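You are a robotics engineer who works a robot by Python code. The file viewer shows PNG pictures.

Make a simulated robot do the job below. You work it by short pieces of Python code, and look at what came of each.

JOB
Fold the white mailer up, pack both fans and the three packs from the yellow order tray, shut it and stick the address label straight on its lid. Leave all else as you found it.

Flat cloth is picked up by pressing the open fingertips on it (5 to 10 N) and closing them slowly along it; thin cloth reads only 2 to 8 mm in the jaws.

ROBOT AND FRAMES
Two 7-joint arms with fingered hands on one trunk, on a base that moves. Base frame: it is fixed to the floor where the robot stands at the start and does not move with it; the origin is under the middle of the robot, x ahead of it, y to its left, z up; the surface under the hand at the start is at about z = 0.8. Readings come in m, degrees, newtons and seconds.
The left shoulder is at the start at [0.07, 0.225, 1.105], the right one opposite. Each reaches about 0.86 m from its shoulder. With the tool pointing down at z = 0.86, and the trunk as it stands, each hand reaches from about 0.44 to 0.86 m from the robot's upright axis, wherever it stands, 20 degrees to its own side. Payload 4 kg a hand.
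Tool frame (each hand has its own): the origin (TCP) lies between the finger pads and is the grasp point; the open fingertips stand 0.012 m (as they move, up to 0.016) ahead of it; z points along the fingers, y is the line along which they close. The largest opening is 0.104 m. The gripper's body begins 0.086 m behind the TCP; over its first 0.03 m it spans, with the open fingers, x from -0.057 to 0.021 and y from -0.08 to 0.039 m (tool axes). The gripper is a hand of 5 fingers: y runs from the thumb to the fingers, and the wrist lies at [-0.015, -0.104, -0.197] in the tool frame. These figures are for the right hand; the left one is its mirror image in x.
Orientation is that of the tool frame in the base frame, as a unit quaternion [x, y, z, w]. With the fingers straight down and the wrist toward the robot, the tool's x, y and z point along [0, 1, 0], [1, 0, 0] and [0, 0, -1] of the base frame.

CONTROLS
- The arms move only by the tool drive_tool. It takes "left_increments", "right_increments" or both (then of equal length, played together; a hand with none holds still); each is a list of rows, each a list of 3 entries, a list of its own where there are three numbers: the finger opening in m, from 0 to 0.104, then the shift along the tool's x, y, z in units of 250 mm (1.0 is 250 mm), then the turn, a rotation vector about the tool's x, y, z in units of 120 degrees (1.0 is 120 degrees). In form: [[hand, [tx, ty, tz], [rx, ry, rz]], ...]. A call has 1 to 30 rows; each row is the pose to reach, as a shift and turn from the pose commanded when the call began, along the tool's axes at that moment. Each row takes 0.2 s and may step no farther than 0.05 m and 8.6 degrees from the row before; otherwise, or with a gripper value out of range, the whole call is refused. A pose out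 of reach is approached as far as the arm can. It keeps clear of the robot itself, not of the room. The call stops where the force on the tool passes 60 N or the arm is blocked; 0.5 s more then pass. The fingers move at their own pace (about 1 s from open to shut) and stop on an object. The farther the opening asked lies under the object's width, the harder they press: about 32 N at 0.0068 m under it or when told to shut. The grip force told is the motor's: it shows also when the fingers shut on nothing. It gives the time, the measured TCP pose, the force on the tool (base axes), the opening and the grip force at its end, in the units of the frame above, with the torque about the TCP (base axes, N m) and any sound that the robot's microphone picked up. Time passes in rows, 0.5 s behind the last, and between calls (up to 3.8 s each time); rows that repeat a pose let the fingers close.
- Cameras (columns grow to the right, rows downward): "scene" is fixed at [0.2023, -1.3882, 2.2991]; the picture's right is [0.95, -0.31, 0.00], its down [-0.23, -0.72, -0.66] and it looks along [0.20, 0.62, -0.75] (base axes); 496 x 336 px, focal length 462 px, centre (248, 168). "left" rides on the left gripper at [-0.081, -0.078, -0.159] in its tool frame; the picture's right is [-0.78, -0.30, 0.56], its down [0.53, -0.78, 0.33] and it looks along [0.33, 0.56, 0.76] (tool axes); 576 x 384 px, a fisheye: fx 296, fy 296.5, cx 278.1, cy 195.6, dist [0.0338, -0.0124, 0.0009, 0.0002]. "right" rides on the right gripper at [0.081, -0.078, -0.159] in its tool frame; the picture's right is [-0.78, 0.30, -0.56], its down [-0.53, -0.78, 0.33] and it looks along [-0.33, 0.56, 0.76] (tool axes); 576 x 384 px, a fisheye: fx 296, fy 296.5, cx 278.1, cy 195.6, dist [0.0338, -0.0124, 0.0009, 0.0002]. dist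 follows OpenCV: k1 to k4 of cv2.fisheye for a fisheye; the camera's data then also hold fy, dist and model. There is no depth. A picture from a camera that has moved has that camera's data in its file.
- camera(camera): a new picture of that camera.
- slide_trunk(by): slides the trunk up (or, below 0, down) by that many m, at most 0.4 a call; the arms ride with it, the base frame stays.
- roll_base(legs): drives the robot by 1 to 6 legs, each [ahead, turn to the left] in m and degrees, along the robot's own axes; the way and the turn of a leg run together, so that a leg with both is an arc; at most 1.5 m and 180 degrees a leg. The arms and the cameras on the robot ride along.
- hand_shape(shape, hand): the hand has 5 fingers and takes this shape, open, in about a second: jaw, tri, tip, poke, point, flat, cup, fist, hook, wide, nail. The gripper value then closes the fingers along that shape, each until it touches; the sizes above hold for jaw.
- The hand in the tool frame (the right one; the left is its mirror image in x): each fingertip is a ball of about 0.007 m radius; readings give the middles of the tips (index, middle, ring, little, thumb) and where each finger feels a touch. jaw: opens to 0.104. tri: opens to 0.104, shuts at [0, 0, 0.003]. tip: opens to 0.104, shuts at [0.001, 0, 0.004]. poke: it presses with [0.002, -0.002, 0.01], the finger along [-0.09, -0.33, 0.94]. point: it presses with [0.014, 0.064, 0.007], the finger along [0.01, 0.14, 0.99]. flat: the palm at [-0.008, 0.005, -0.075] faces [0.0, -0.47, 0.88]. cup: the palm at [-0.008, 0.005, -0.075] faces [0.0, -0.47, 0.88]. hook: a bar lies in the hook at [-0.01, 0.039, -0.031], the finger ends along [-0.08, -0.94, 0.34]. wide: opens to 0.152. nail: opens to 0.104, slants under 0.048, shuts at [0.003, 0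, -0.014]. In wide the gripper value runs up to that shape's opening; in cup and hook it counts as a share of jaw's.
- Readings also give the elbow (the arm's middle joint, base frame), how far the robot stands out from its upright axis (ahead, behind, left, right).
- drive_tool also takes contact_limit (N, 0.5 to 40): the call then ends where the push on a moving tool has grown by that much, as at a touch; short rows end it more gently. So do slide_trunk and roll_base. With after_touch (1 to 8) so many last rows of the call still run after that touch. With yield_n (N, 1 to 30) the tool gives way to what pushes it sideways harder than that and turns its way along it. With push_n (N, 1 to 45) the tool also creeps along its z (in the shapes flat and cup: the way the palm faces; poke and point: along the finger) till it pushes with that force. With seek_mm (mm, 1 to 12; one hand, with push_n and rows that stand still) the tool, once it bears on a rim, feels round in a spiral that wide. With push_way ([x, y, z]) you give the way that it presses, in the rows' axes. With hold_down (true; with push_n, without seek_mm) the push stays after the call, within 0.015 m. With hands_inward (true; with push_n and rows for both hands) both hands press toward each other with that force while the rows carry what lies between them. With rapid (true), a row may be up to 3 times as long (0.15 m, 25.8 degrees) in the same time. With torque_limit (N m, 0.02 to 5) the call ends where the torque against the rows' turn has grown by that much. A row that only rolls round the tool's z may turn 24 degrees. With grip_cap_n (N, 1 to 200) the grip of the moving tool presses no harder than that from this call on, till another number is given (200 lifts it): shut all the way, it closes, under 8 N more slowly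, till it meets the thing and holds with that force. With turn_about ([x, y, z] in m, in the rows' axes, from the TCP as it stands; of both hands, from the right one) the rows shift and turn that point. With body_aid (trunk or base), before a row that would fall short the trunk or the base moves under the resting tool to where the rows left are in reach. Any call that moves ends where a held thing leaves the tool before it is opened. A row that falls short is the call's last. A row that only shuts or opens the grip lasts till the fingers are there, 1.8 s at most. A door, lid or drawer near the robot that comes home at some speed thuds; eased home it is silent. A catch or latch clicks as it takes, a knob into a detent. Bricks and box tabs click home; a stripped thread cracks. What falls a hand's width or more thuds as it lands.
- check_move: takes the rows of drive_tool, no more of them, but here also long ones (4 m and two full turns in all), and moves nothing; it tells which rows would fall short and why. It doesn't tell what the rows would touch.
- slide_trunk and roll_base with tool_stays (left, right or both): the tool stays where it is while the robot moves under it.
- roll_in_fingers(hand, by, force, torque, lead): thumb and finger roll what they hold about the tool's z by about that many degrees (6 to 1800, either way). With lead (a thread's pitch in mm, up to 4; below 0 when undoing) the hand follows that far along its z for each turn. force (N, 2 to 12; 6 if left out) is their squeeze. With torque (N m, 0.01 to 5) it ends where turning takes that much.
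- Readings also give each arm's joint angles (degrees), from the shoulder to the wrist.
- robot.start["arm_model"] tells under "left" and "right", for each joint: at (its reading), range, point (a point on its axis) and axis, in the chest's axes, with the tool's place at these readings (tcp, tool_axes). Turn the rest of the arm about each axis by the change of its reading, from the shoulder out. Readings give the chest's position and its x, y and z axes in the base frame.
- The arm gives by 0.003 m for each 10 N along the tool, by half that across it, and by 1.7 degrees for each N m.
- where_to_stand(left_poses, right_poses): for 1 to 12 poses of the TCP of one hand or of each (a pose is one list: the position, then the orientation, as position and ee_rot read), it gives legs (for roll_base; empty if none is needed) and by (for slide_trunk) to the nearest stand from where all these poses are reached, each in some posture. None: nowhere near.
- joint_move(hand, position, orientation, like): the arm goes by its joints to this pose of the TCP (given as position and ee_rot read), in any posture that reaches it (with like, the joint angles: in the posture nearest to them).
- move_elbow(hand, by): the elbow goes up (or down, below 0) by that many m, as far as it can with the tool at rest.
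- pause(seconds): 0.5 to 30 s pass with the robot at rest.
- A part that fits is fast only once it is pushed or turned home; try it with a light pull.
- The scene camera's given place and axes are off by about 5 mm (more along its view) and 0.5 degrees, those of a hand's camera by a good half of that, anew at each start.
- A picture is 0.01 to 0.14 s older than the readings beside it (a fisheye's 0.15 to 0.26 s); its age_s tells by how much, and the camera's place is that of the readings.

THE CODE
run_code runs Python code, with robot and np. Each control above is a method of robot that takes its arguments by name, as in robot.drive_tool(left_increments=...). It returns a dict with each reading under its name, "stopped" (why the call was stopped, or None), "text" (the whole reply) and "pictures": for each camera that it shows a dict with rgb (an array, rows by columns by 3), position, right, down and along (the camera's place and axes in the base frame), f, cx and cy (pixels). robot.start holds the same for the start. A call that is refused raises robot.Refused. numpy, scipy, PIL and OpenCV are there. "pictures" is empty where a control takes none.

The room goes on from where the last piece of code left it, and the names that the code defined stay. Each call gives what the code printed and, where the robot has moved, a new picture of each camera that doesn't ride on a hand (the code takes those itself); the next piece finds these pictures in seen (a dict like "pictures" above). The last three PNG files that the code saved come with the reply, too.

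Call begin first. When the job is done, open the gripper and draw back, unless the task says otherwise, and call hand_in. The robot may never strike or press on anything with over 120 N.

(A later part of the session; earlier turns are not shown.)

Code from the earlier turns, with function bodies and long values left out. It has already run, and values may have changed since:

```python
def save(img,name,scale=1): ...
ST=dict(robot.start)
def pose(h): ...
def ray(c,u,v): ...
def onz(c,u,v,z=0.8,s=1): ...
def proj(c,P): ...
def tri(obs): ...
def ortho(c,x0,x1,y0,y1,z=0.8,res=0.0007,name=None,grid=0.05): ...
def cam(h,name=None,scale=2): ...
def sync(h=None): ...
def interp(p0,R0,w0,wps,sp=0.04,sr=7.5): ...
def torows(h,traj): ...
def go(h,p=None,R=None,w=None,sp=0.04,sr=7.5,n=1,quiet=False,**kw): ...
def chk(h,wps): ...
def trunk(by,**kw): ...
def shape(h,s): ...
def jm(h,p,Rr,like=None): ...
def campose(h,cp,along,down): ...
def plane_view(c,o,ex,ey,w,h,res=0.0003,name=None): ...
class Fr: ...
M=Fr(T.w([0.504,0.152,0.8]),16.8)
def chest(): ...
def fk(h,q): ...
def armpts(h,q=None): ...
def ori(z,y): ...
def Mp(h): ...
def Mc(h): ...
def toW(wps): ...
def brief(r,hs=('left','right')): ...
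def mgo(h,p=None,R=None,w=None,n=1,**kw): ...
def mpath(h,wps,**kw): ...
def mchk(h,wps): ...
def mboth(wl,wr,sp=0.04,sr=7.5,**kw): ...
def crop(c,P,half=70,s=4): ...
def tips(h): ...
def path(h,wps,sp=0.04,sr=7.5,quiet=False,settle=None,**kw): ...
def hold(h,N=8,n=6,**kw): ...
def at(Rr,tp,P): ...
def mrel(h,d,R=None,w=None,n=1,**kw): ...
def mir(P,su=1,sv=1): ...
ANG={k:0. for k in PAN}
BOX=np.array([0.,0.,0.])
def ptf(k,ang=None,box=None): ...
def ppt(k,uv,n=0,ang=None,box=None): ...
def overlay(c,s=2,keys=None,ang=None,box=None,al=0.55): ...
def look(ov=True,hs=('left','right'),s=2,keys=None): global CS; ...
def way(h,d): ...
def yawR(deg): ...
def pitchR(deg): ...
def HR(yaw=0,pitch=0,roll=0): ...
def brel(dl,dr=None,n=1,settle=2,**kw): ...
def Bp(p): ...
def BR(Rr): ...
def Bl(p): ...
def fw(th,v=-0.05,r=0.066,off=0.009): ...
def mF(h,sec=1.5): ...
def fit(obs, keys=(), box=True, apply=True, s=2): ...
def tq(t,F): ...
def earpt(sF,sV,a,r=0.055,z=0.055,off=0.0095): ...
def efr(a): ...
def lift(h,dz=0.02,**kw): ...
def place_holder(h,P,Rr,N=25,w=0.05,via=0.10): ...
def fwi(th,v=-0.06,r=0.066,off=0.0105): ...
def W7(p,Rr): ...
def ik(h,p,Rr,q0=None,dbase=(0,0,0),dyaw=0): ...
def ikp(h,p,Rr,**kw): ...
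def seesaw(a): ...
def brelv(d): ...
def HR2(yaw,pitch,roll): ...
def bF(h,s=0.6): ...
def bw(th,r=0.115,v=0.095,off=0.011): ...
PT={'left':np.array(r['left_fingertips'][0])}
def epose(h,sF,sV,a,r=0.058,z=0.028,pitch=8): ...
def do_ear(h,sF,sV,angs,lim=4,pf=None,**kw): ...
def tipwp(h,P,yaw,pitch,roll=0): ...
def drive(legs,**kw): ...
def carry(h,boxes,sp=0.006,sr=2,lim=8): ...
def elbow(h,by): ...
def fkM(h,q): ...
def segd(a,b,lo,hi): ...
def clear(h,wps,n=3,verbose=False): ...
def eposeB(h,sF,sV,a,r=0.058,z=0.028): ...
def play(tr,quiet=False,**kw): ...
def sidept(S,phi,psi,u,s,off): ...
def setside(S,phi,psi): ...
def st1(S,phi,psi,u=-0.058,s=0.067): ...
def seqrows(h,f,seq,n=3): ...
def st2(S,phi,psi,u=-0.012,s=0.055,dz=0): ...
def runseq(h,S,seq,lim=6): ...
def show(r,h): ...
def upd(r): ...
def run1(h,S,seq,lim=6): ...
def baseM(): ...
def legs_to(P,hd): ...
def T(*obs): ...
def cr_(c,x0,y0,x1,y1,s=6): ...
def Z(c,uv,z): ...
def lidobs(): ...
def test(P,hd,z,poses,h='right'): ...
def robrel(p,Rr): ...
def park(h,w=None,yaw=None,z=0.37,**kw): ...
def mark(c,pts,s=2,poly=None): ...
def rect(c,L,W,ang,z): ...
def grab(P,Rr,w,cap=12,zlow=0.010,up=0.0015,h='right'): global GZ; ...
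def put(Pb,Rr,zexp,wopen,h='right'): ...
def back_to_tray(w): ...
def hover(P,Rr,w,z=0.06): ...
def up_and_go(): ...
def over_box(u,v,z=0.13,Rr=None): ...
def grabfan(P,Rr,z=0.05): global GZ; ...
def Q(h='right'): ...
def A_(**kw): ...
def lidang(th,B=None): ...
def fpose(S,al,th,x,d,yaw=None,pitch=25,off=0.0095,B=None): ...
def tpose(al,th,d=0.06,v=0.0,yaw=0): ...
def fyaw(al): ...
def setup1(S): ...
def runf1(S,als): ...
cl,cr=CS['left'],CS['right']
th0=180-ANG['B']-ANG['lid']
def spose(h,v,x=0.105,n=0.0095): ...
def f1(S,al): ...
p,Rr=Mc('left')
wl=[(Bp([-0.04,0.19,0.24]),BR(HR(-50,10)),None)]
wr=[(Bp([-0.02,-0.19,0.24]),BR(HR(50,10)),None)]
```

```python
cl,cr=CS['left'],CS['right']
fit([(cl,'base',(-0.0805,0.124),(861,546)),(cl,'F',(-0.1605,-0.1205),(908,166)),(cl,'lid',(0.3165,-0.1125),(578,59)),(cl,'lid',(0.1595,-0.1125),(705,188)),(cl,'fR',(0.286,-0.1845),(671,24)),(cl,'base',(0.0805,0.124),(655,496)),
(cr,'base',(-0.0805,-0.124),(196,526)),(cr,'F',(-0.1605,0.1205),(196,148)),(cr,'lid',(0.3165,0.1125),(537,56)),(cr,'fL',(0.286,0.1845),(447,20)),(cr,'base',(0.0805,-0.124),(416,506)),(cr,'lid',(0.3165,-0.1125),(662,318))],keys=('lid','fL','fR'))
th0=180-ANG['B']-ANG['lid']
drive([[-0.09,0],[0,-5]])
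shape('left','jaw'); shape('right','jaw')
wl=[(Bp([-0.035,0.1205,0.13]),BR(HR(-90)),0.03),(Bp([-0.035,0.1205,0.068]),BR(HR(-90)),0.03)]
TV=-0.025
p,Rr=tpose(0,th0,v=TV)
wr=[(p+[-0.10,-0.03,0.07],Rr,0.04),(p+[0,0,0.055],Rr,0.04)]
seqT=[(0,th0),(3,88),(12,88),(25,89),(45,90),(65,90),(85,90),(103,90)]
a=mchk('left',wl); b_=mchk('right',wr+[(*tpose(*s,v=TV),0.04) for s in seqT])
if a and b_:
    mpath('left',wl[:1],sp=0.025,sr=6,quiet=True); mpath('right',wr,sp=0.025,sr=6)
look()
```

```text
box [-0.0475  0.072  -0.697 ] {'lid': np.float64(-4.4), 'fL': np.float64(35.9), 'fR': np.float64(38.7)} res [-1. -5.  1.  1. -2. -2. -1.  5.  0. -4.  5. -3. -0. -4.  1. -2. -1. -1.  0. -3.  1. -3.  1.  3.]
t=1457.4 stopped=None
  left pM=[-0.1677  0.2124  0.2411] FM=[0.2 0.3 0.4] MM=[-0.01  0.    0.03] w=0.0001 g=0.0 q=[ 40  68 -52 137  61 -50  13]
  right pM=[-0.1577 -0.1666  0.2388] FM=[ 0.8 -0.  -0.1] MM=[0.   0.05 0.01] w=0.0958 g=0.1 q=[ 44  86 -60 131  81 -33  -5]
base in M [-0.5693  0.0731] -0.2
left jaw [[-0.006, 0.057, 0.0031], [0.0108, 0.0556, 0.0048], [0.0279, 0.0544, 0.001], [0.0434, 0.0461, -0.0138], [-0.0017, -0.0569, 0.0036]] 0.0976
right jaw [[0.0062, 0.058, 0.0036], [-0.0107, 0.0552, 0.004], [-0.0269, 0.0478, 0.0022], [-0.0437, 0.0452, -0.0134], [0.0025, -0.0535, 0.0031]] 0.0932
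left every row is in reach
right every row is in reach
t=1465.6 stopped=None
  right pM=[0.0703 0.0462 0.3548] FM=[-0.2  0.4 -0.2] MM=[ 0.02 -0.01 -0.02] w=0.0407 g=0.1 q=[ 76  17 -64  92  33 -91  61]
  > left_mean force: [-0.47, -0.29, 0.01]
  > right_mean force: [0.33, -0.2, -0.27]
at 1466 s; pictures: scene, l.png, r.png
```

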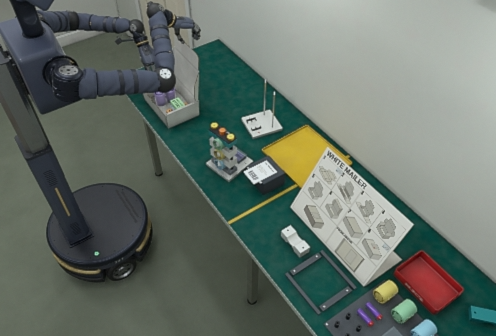

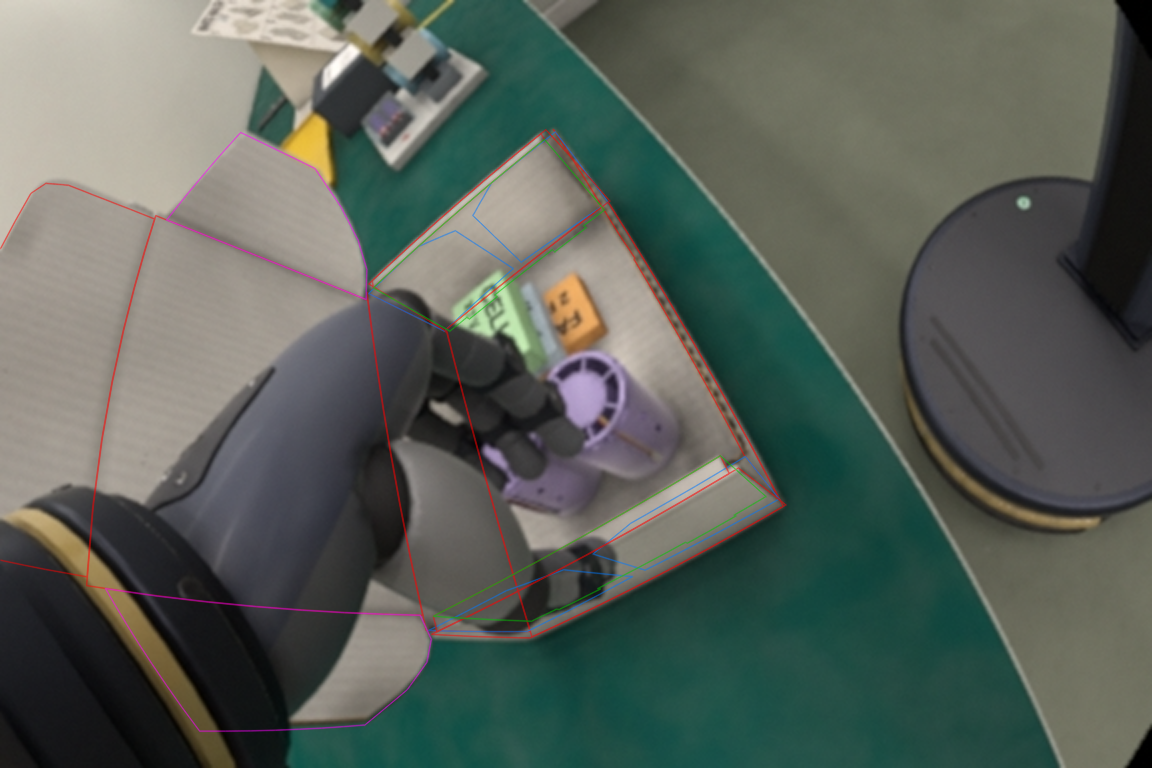

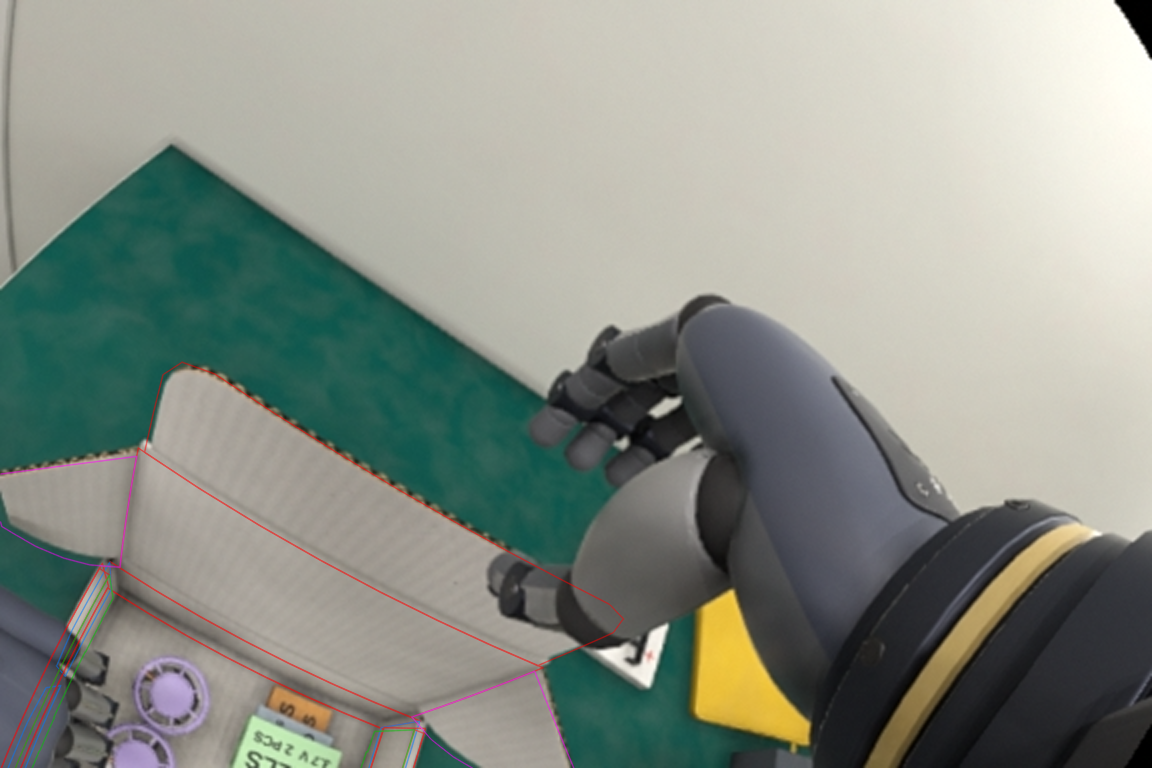

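```python
shape('right','tri'); mgo('right',None,None,0.04,n=4,quiet=True)
r=mpath('left',wl[1:],sp=0.008,quiet=True,contact_limit=4)
mgo('left',None,None,0.0,n=6,grip_cap_n=12,quiet=True); print(ST['left_width'],bF('left'),ST['left_touch'])
TD=0.056
r=mpath('right',[(*tpose(0,th0,d=TD,v=TV),0.04)],sp=0.008,quiet=True,contact_limit=4)
mgo('right',None,None,0.0,n=6,grip_cap_n=25,quiet=True); print(ST['right_width'],ST['right_finger_force'],bF('right'),ST['right_touch'])
def runT(seq,lim=14):
    for a,b_ in zip(seq[:-1],seq[1:]):
        r=mpath('right',[(*tpose(*(np.array(a)*(1-t)+np.array(b_)*t),d=TD,v=TV),None) for t in (0.25,0.5,0.75,1)],sp=0.005,sr=3,quiet=True,contact_limit=lim)
        print(b_,bF('right',0.5),ST['right_width'],[None if t is None else 1 for t in (ST['right_touch'] or [])],yawR(-BOX[2]).apply(M.R.inv().apply(ST['left_force'])).round(1)); ANG['tuck']=b_[0]; ANG['lid']=lidang(b_[1])
        if r['stopped']: return False
    return True
runT([(0,th0),(3,87),(14,87),(28,88)])
look()
```

```text
right tri [[0.0095, 0.0555, 0.0045], [-0.0095, 0.0579, 0.0041], [-0.0259, -0.007, -0.0532], [-0.0374, -0.0098, -0.0569], [0.0002, -0.0572, 0.0016]] 0.097
0.0044 [ 0.7 -2.9  0.4] [[-0.0069, 0.0061, 0.004], [0.0104, 0.0042, 0.0035], [0.0277, 0.0041, 0.0014], [0.0428, 0.0042, -0.012], [-0.0001, -0.0047, 0.0036]]
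0.0 24.9 [-0.4  1.4  0. ] [[0.0102, -0.0013, 0.003], [-0.0097, -0.0006, 0.0016], None, None, [0.0005, -0.0054, 0.0051]]
(3, 87) [ 0.1  1.7 -0.7] 0.0 [1, 1, None, None, 1] [-0.8  0.2  1.3]
(14, 87) [0.5 2.  0.3] 0.0 [1, 1, None, None, 1] [-0.3 -1.2  1.9]
(28, 88) [0.1 0.9 4.7] 0.0 [1, 1, None, None, 1] [ 1.9 -0.6  0.4]
at 1489 s; pictures: scene, l.png, r.png
```

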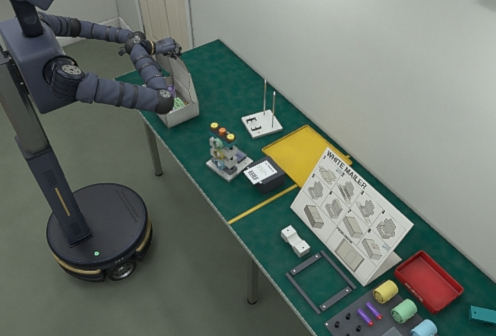

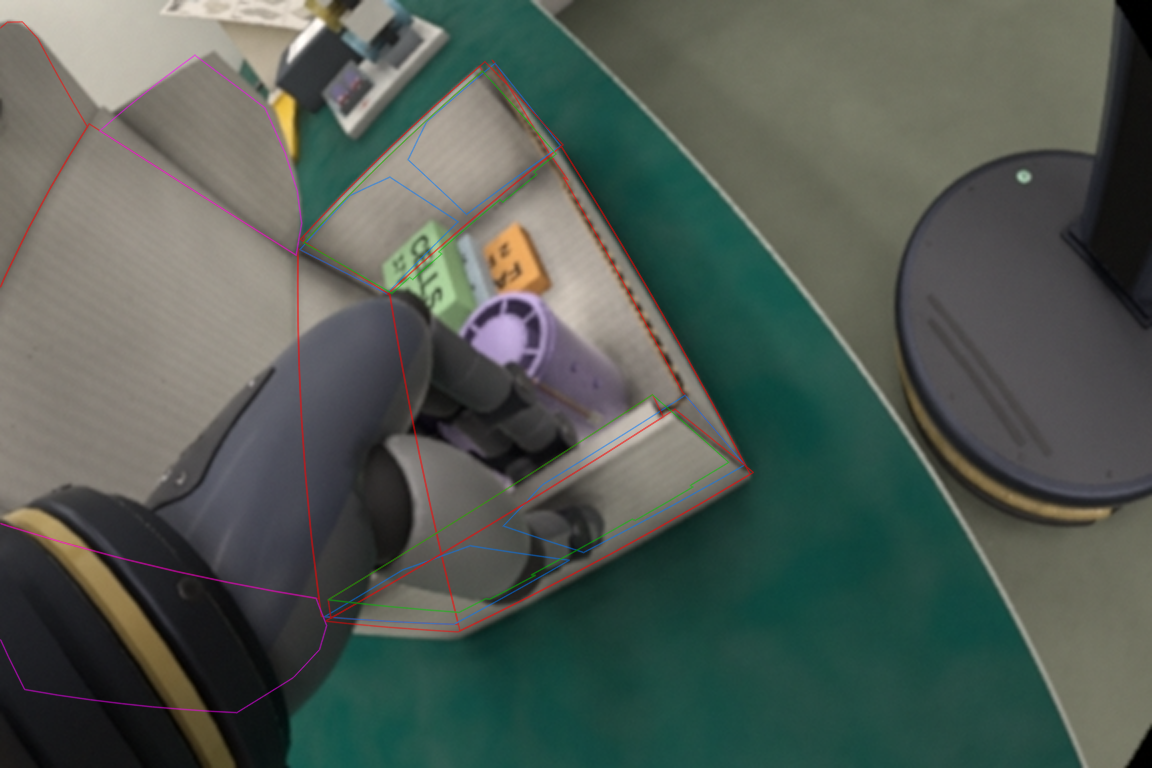

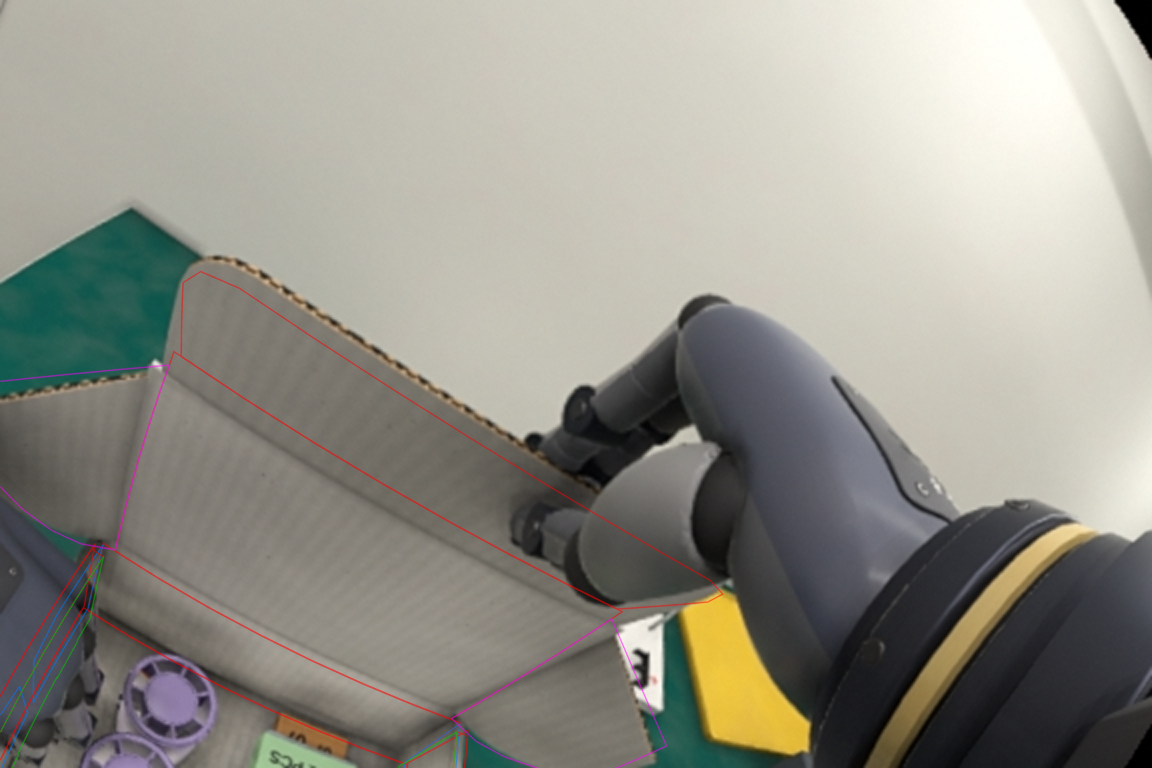

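```python
runT([(28,88),(38,89),(50,90),(65,90)])
look()
```

```text
dev right [-0.0018 -0.0014  0.0074] 0.4 deg
(38, 89) [-2.1  1.4  9. ] 0.0 [1, 1, None, None, 1] [ 2.4 -0.4  0.2]
  dev right [-0.0042 -0.0014  0.0087] 0.7 deg
(50, 90) [-2.6  1.5 13.8] 0.0 [1, 1, None, None, 1] [ 2.6 -0.7 -0.7]
  dev right [-0.0016 -0.0027  0.0065] 0.7 deg
(65, 90) [-1.7  0.5 10. ] 0.0 [1, 1, None, None, 1] [ 2.4 -1.2  0.2]
at 1494 s; pictures: scene, l.png, r.png
```

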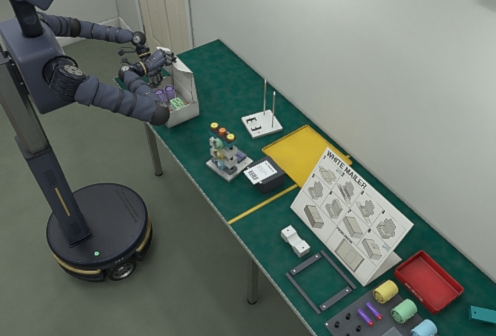

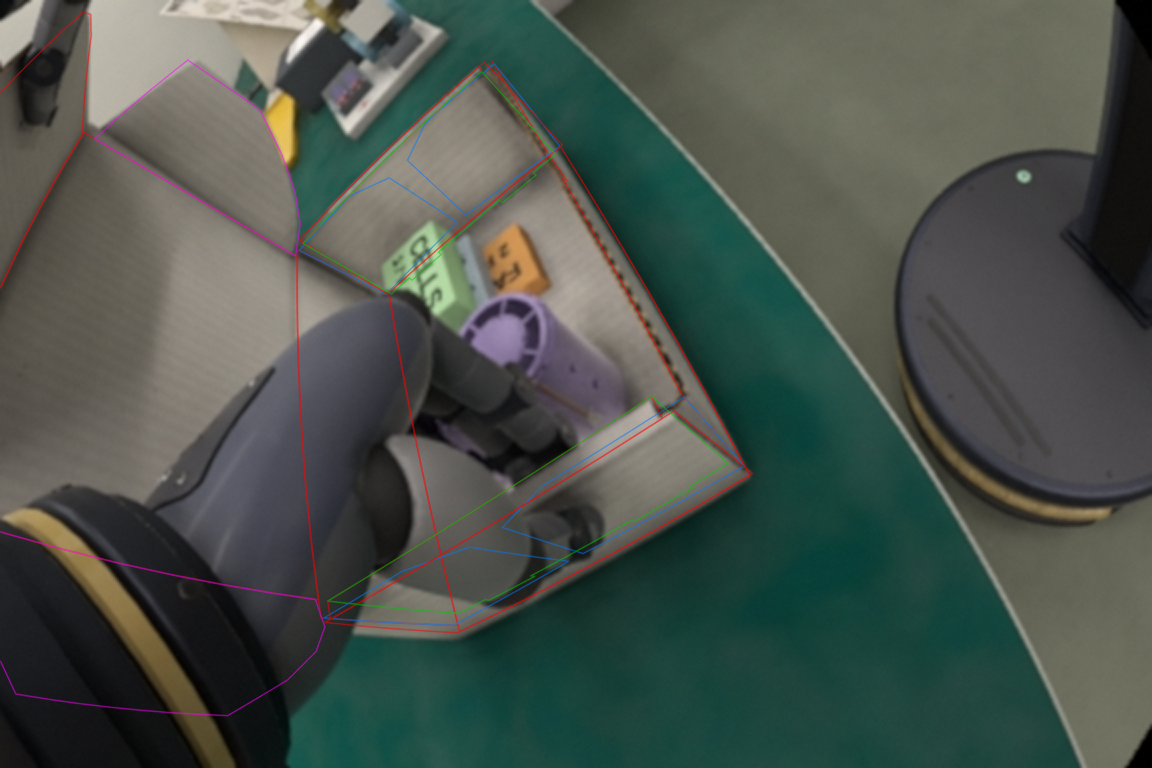

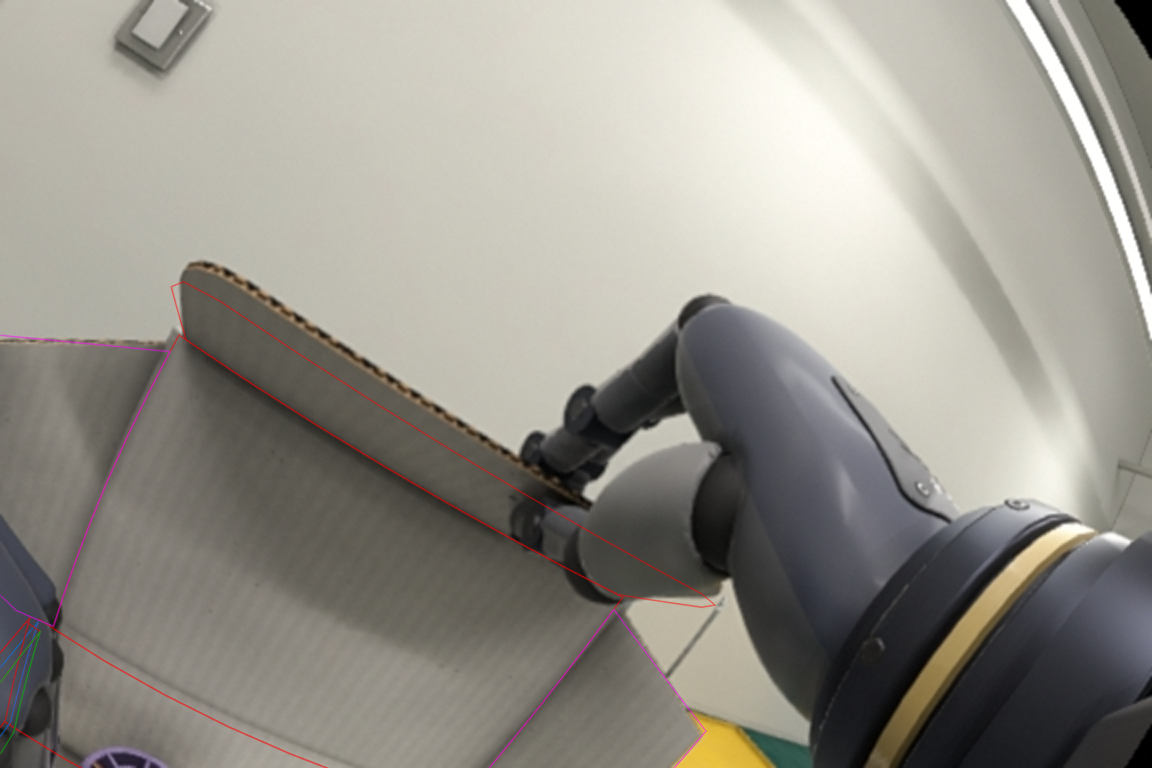

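```python
runT([(65,90),(78,90),(90,90),(102,90)])
look()
```

```text
dev right [-0.0001 -0.001   0.0042] 1.0 deg
(78, 90) [-1.2  0.2  8.8] 0.0 [1, 1, None, None, 1] [ 0.1 -1.4 -0.5]
  dev right [-0.0011 -0.0019  0.0067] 0.9 deg
(90, 90) [-1.4 -0.4 10.1] 0.0 [1, 1, None, None, 1] [ 1.2 -0.3  0.6]
  dev right [-0.0024 -0.0021  0.0083] 1.5 deg
(102, 90) [-1.4 -1.1 13. ] 0.0 [1, 1, None, None, 1] [ 1.7 -1.  -0.8]
at 1499 s; pictures: scene, l.png, r.png
```

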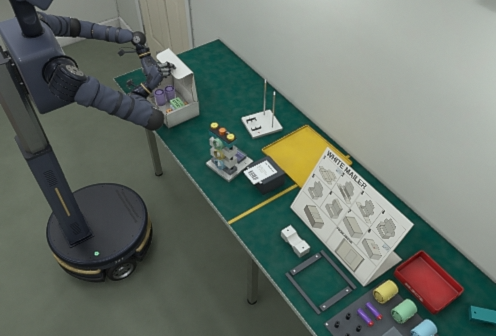

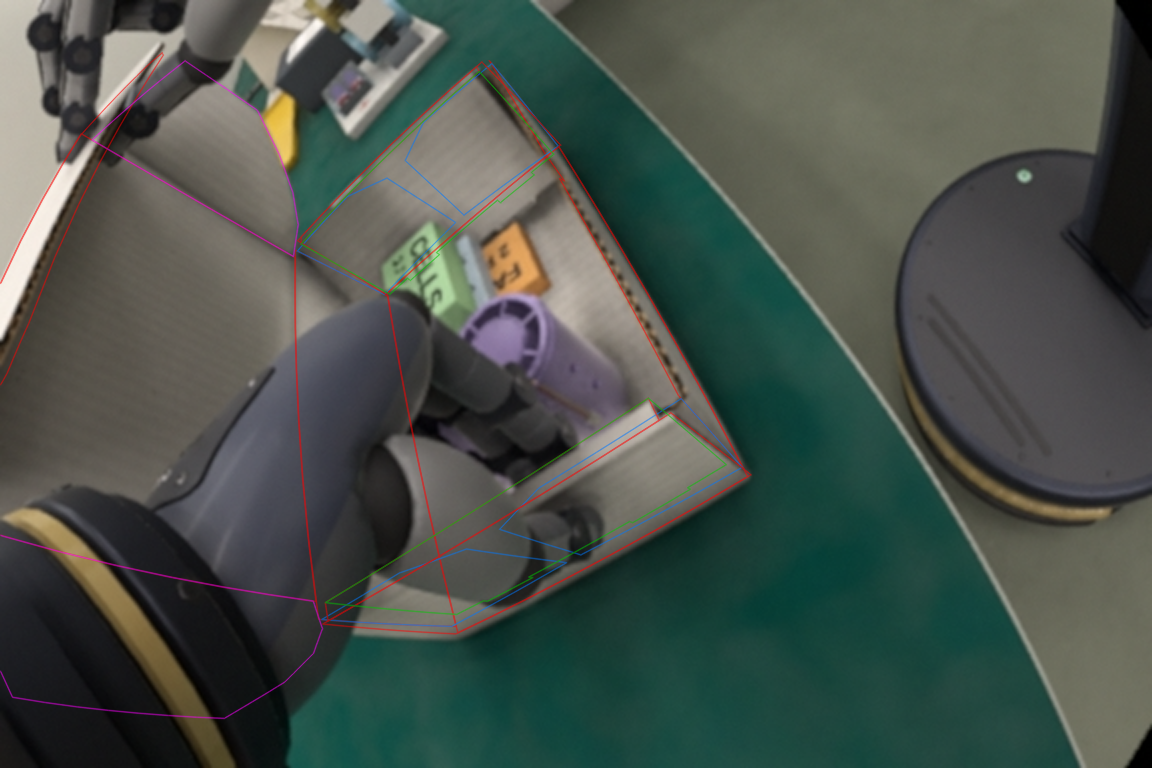

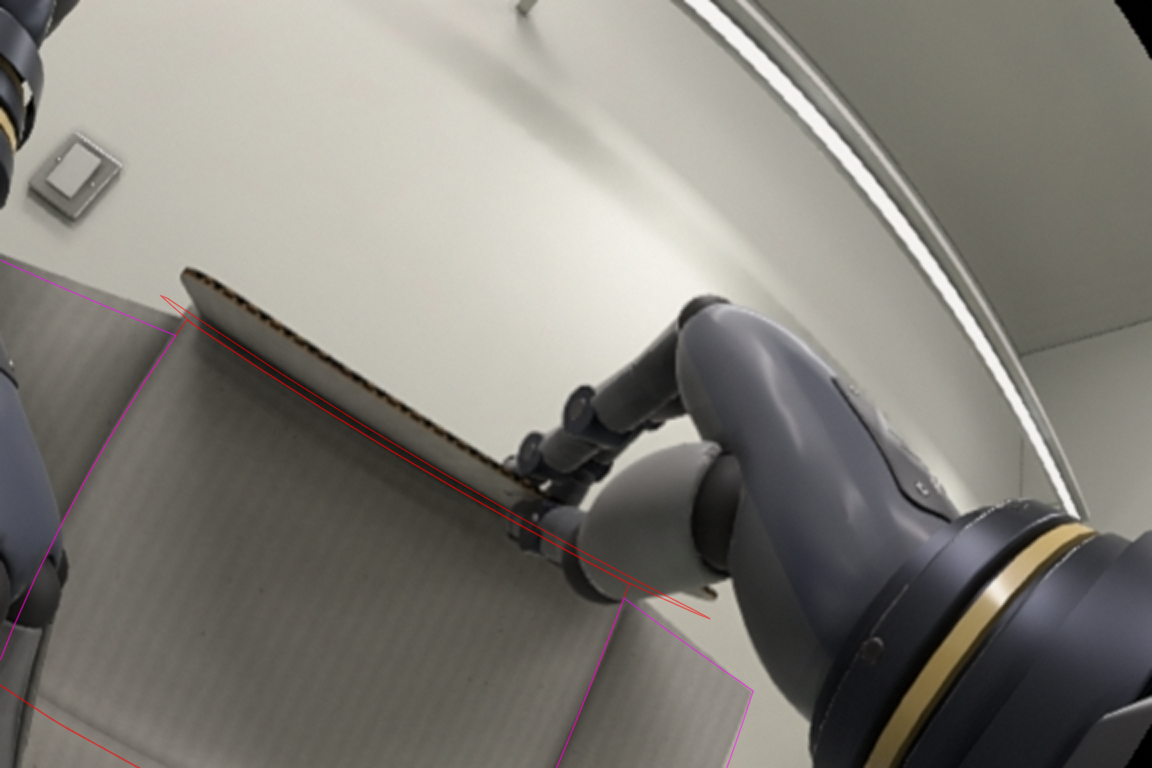

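```python
cA=CS['left']
mpath('right',[(*tpose(al,th,d=TD,v=TV),None) for al,th in ((92,90.5),(82,91),(72,92),(64,94))],sp=0.006,sr=3,quiet=True)
print(bF('right'))
for i in range(2): mgo('right',None,None,0.04,n=4,quiet=True)
sync('right'); p,Rr=Mc('right')
mpath('right',[(p-Rr.apply([0,0,0.05]),Rr,0.04)],sp=0.012,quiet=True)
ANG['tuck']=60; ANG['lid']=lidang(97)
look()
save(np.hstack([cr_(cA,290,50,620,330,5),cr_(CS['left'],290,50,620,330,5)]),'a.png')
```

```text
[-0.1  0.7  3. ]
at 1508 s; pictures: scene, l.png, r.png, a.png
```

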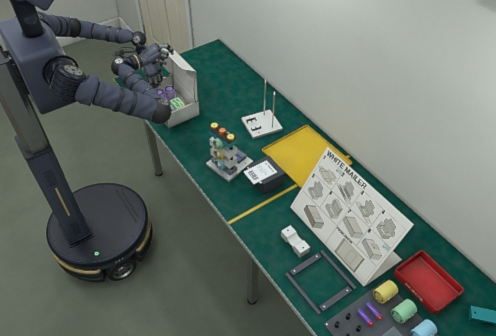

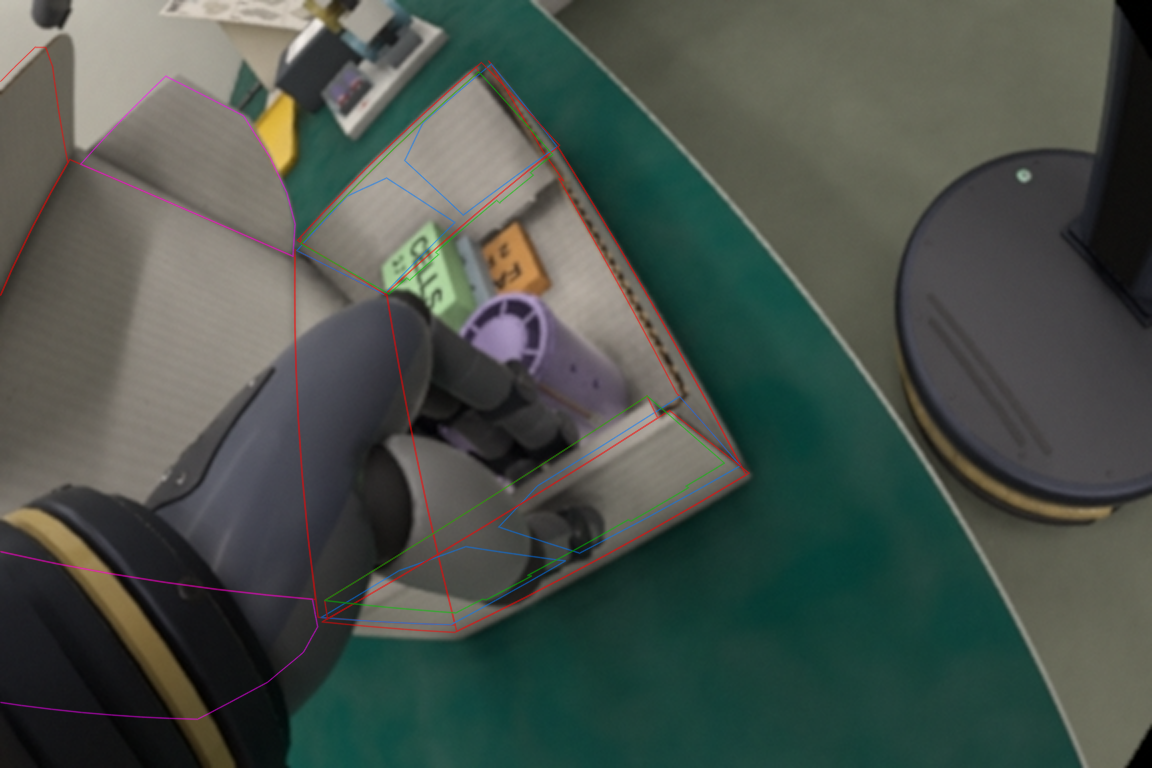

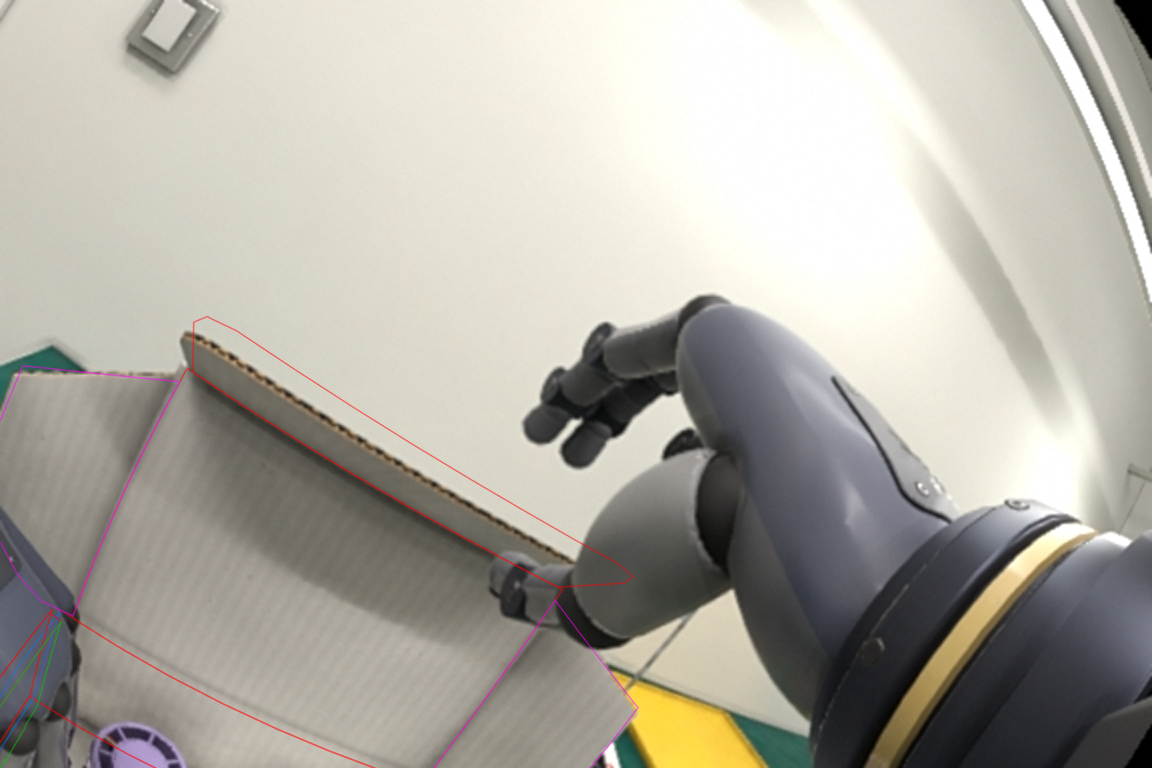

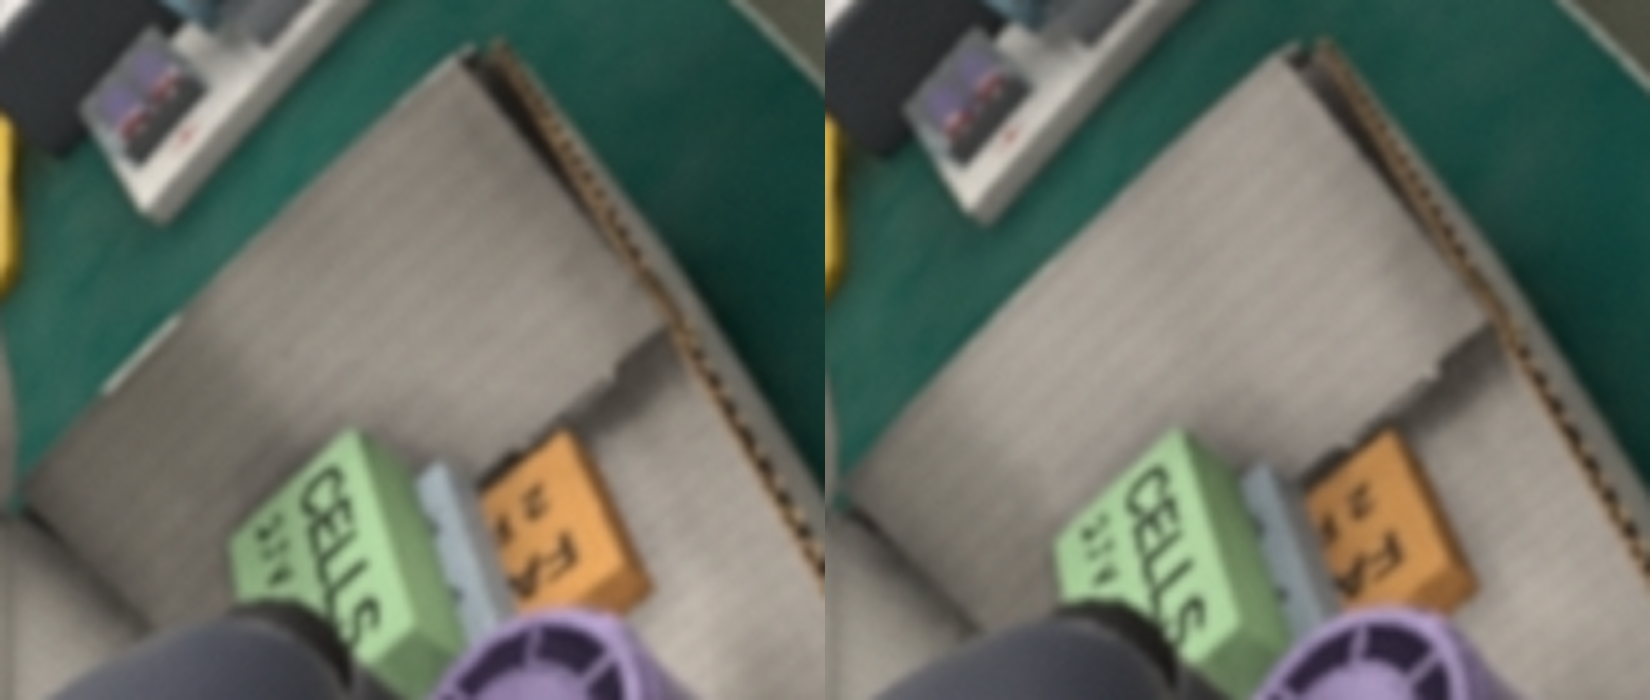

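```python
ANG['tuck']=65
wr=[(Bp([-0.09,-0.10,0.27]),BR(HR(20,35)),0.04),(Bp([-0.05,-0.2,0.20]),BR(HR(55,10)),0.04)]
if clear('right',wr)>0.02 and mchk('right',wr): mpath('right',wr,sp=0.025,sr=6,quiet=True)
for i in range(2): mgo('left',None,None,0.03,n=4,quiet=True)
sync('left'); p,Rr=Mc('left')
mpath('left',[(p+[0,0,0.06],Rr,0.03),(Bp([-0.06,0.06,0.135]),Rr,0.05)],sp=0.015,quiet=True,contact_limit=5)
setside('R',89,152)
look()
```

```text
right clearance {'tower': (np.float64(0.144), array([-0.1 , -0.13,  0.2 ])), 'rod1': (np.float64(0.343), array([-0.1 , -0.13,  0.2 ])), 'rod2': (np.float64(0.356), array([-0.1 , -0.13,  0.2 ])), 'board': (np.float64(0.447), array([-0.1 ,  0.  ,  0.28])), 'printer': (np.float64(0.327), array([-0.06,  0.03,  0.29]))}
right right hand would fall short: row 1, 2 (row 1: joint 4 at its end (1 is at the shoulder); short by 0.026 m and 5.0 degrees; another posture of the arm reaches the last pose; with body_aid the robot looks for a place from which the rows are in reach)
at 1517 s; pictures: scene, l.png, r.png
```

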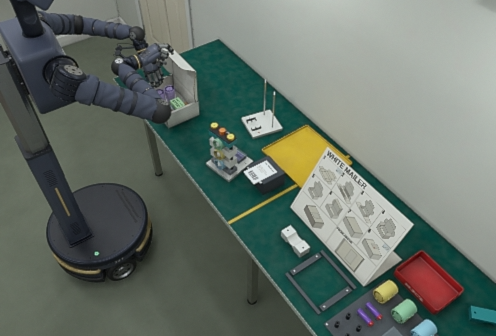

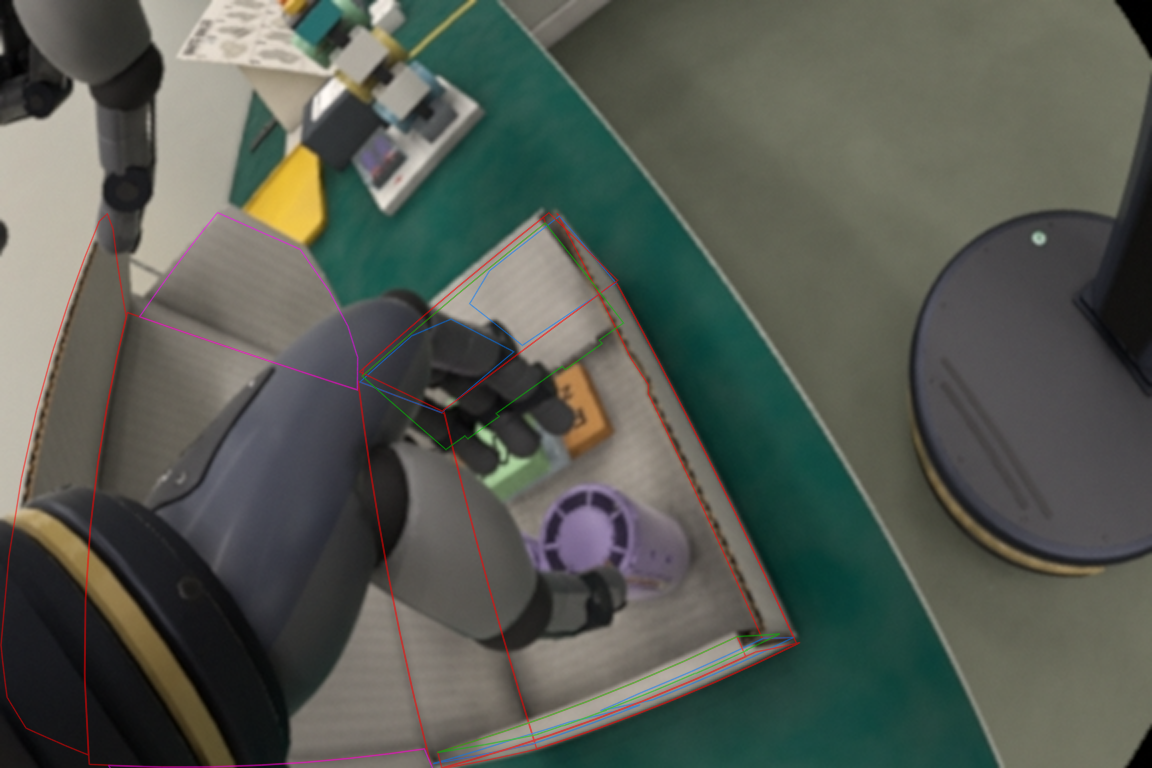

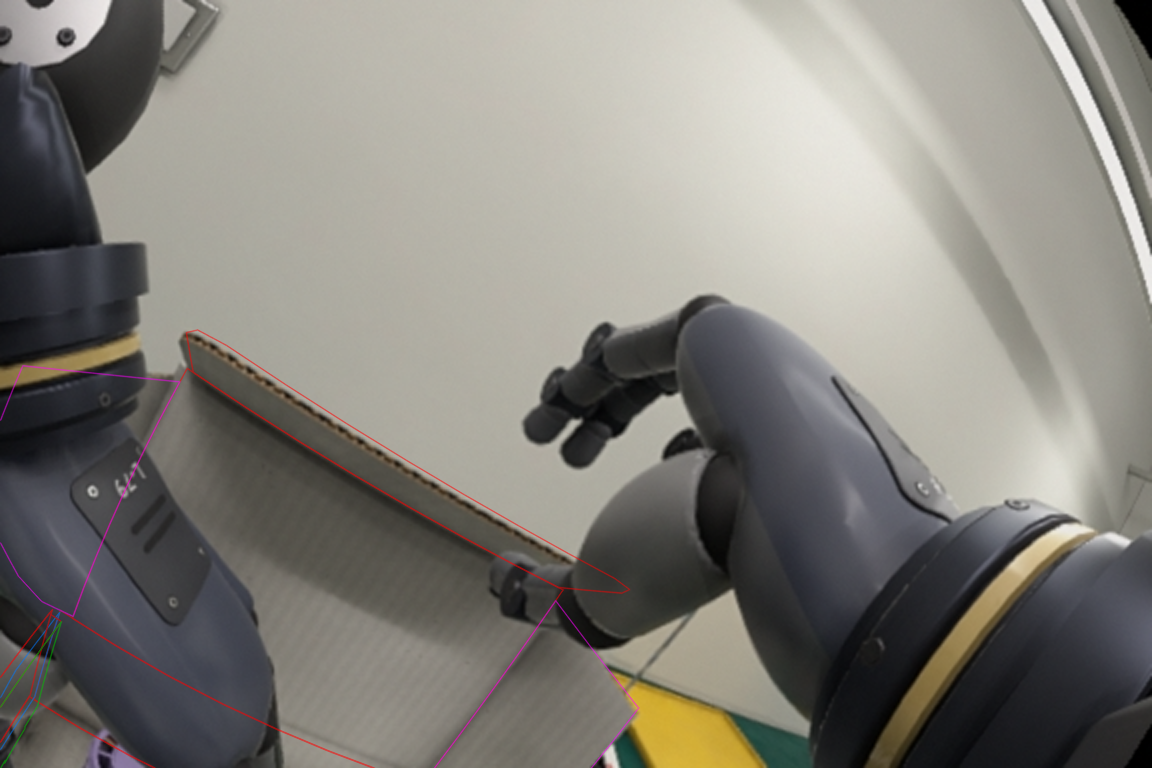

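```python
print(Bl(Mp('right')[0]))
wr=[(Bp([-0.01,-0.13,0.32]),BR(HR(10,38)),0.04),(Bp([-0.02,-0.24,0.26]),BR(HR(40,12)),0.04),(Bp([-0.02,-0.25,0.18]),BR(HR(60,10)),0.04)]
if clear('right',wr)>0.02 and mchk('right',wr): mpath('right',wr,sp=0.025,sr=6)
look()
```

```text
[ 0.0078 -0.0258  0.3009]
right clearance {'tower': (np.float64(0.086), array([-0.07, -0.18,  0.18])), 'rod1': (np.float64(0.301), array([-0.07, -0.18,  0.18])), 'rod2': (np.float64(0.304), array([-0.07, -0.18,  0.18])), 'board': (np.float64(0.41), array([-0.07, -0.18,  0.18])), 'printer': (np.float64(0.286), array([-0.07, -0.18,  0.18]))}
right every row is in reach
t=1520.8 stopped=None
  right pM=[-0.0735 -0.1767  0.1805] FM=[0.  0.1 0.5] MM=[-0.01  0.02  0.01] w=0.0401 g=0.1 q=[ 73  71 -94 105 113 -32 -46]
  > left_mean force: [0.15, 0.13, -0.57]
  > right_mean force: [-0.03, -0.2, -0.84]
at 1521 s; pictures: scene, l.png, r.png
```

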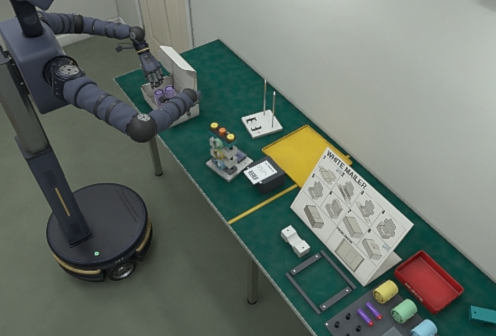

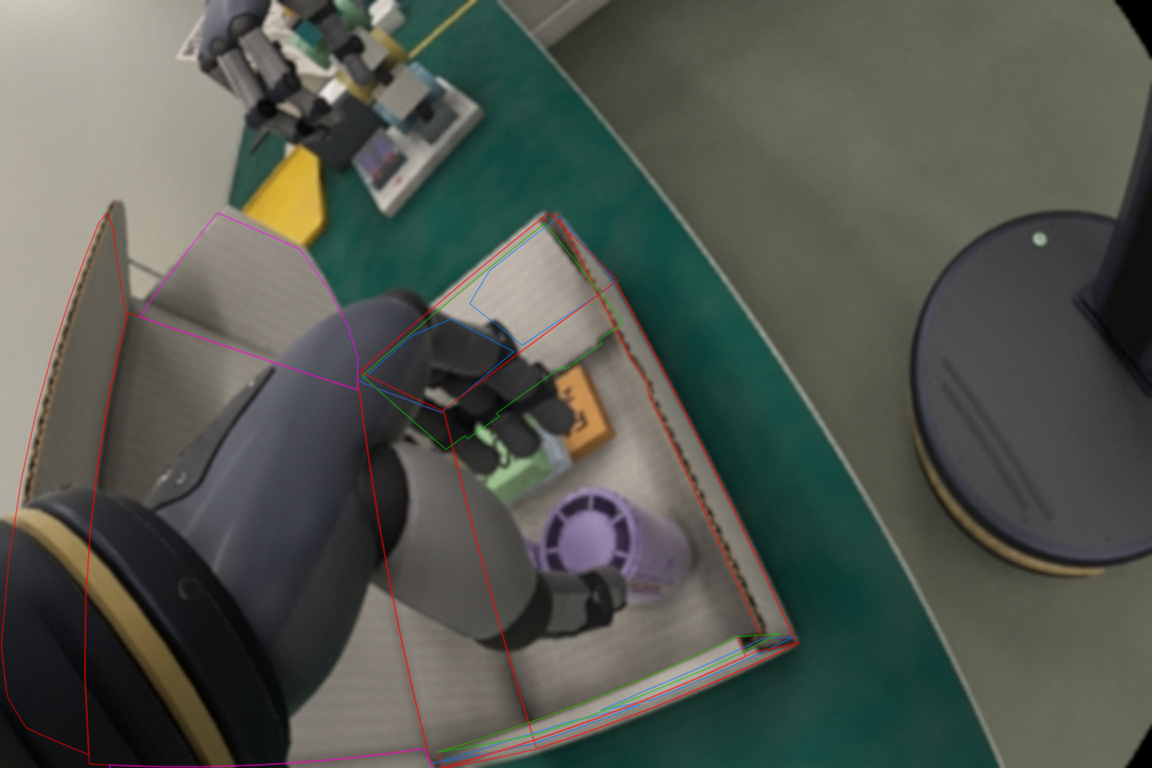

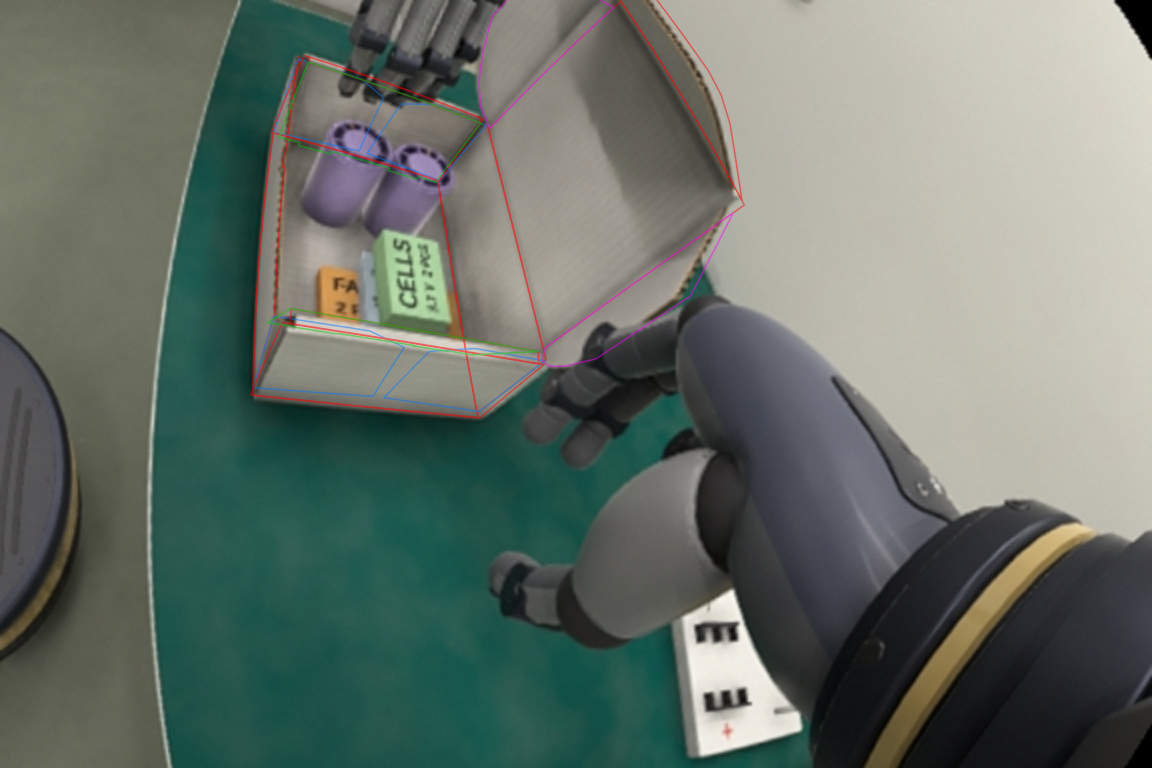

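```python
RL=BR(HR(-90))
def rs(w,z=0.034,u=-0.045): return (Bp([u,-0.1335+(w+0.014)/2,z]),RL,w)
p,_,w=rs(0.05)
wl=[(p+[0,0,0.1],RL,0.05),(p,RL,0.05)]
if mchk('left',wl+[rs(0.01)]):
    mpath('left',wl[:1],sp=0.02,quiet=True); r=mpath('left',wl[1:],sp=0.006,contact_limit=4)
print([Bl(t).round(4) for t in tips('left')])
look()
```

```text
left every row is in reach
t=1527.9 stopped=None
  left pM=[-0.0945 -0.0284  0.0354] FM=[-0.1 -1.6  1.3] MM=[-0.01 -0.02  0.  ] w=0.0499 g=0.0 q=[ 48   9 -74  71  72 -53 -41]
  > left_touch: [[-0.0056, 0.0258, 0.0045], -, -, [0.0469, 0.0265, -0.0483], -]
[array([-0.0516, -0.1322,  0.0315]), array([-0.035 , -0.1329,  0.0313]), array([-0.0177, -0.1338,  0.035 ]), array([-0.0024, -0.1348,  0.0481]), array([-0.0461, -0.0678,  0.0319])]
at 1528 s; pictures: scene, l.png, r.png
```

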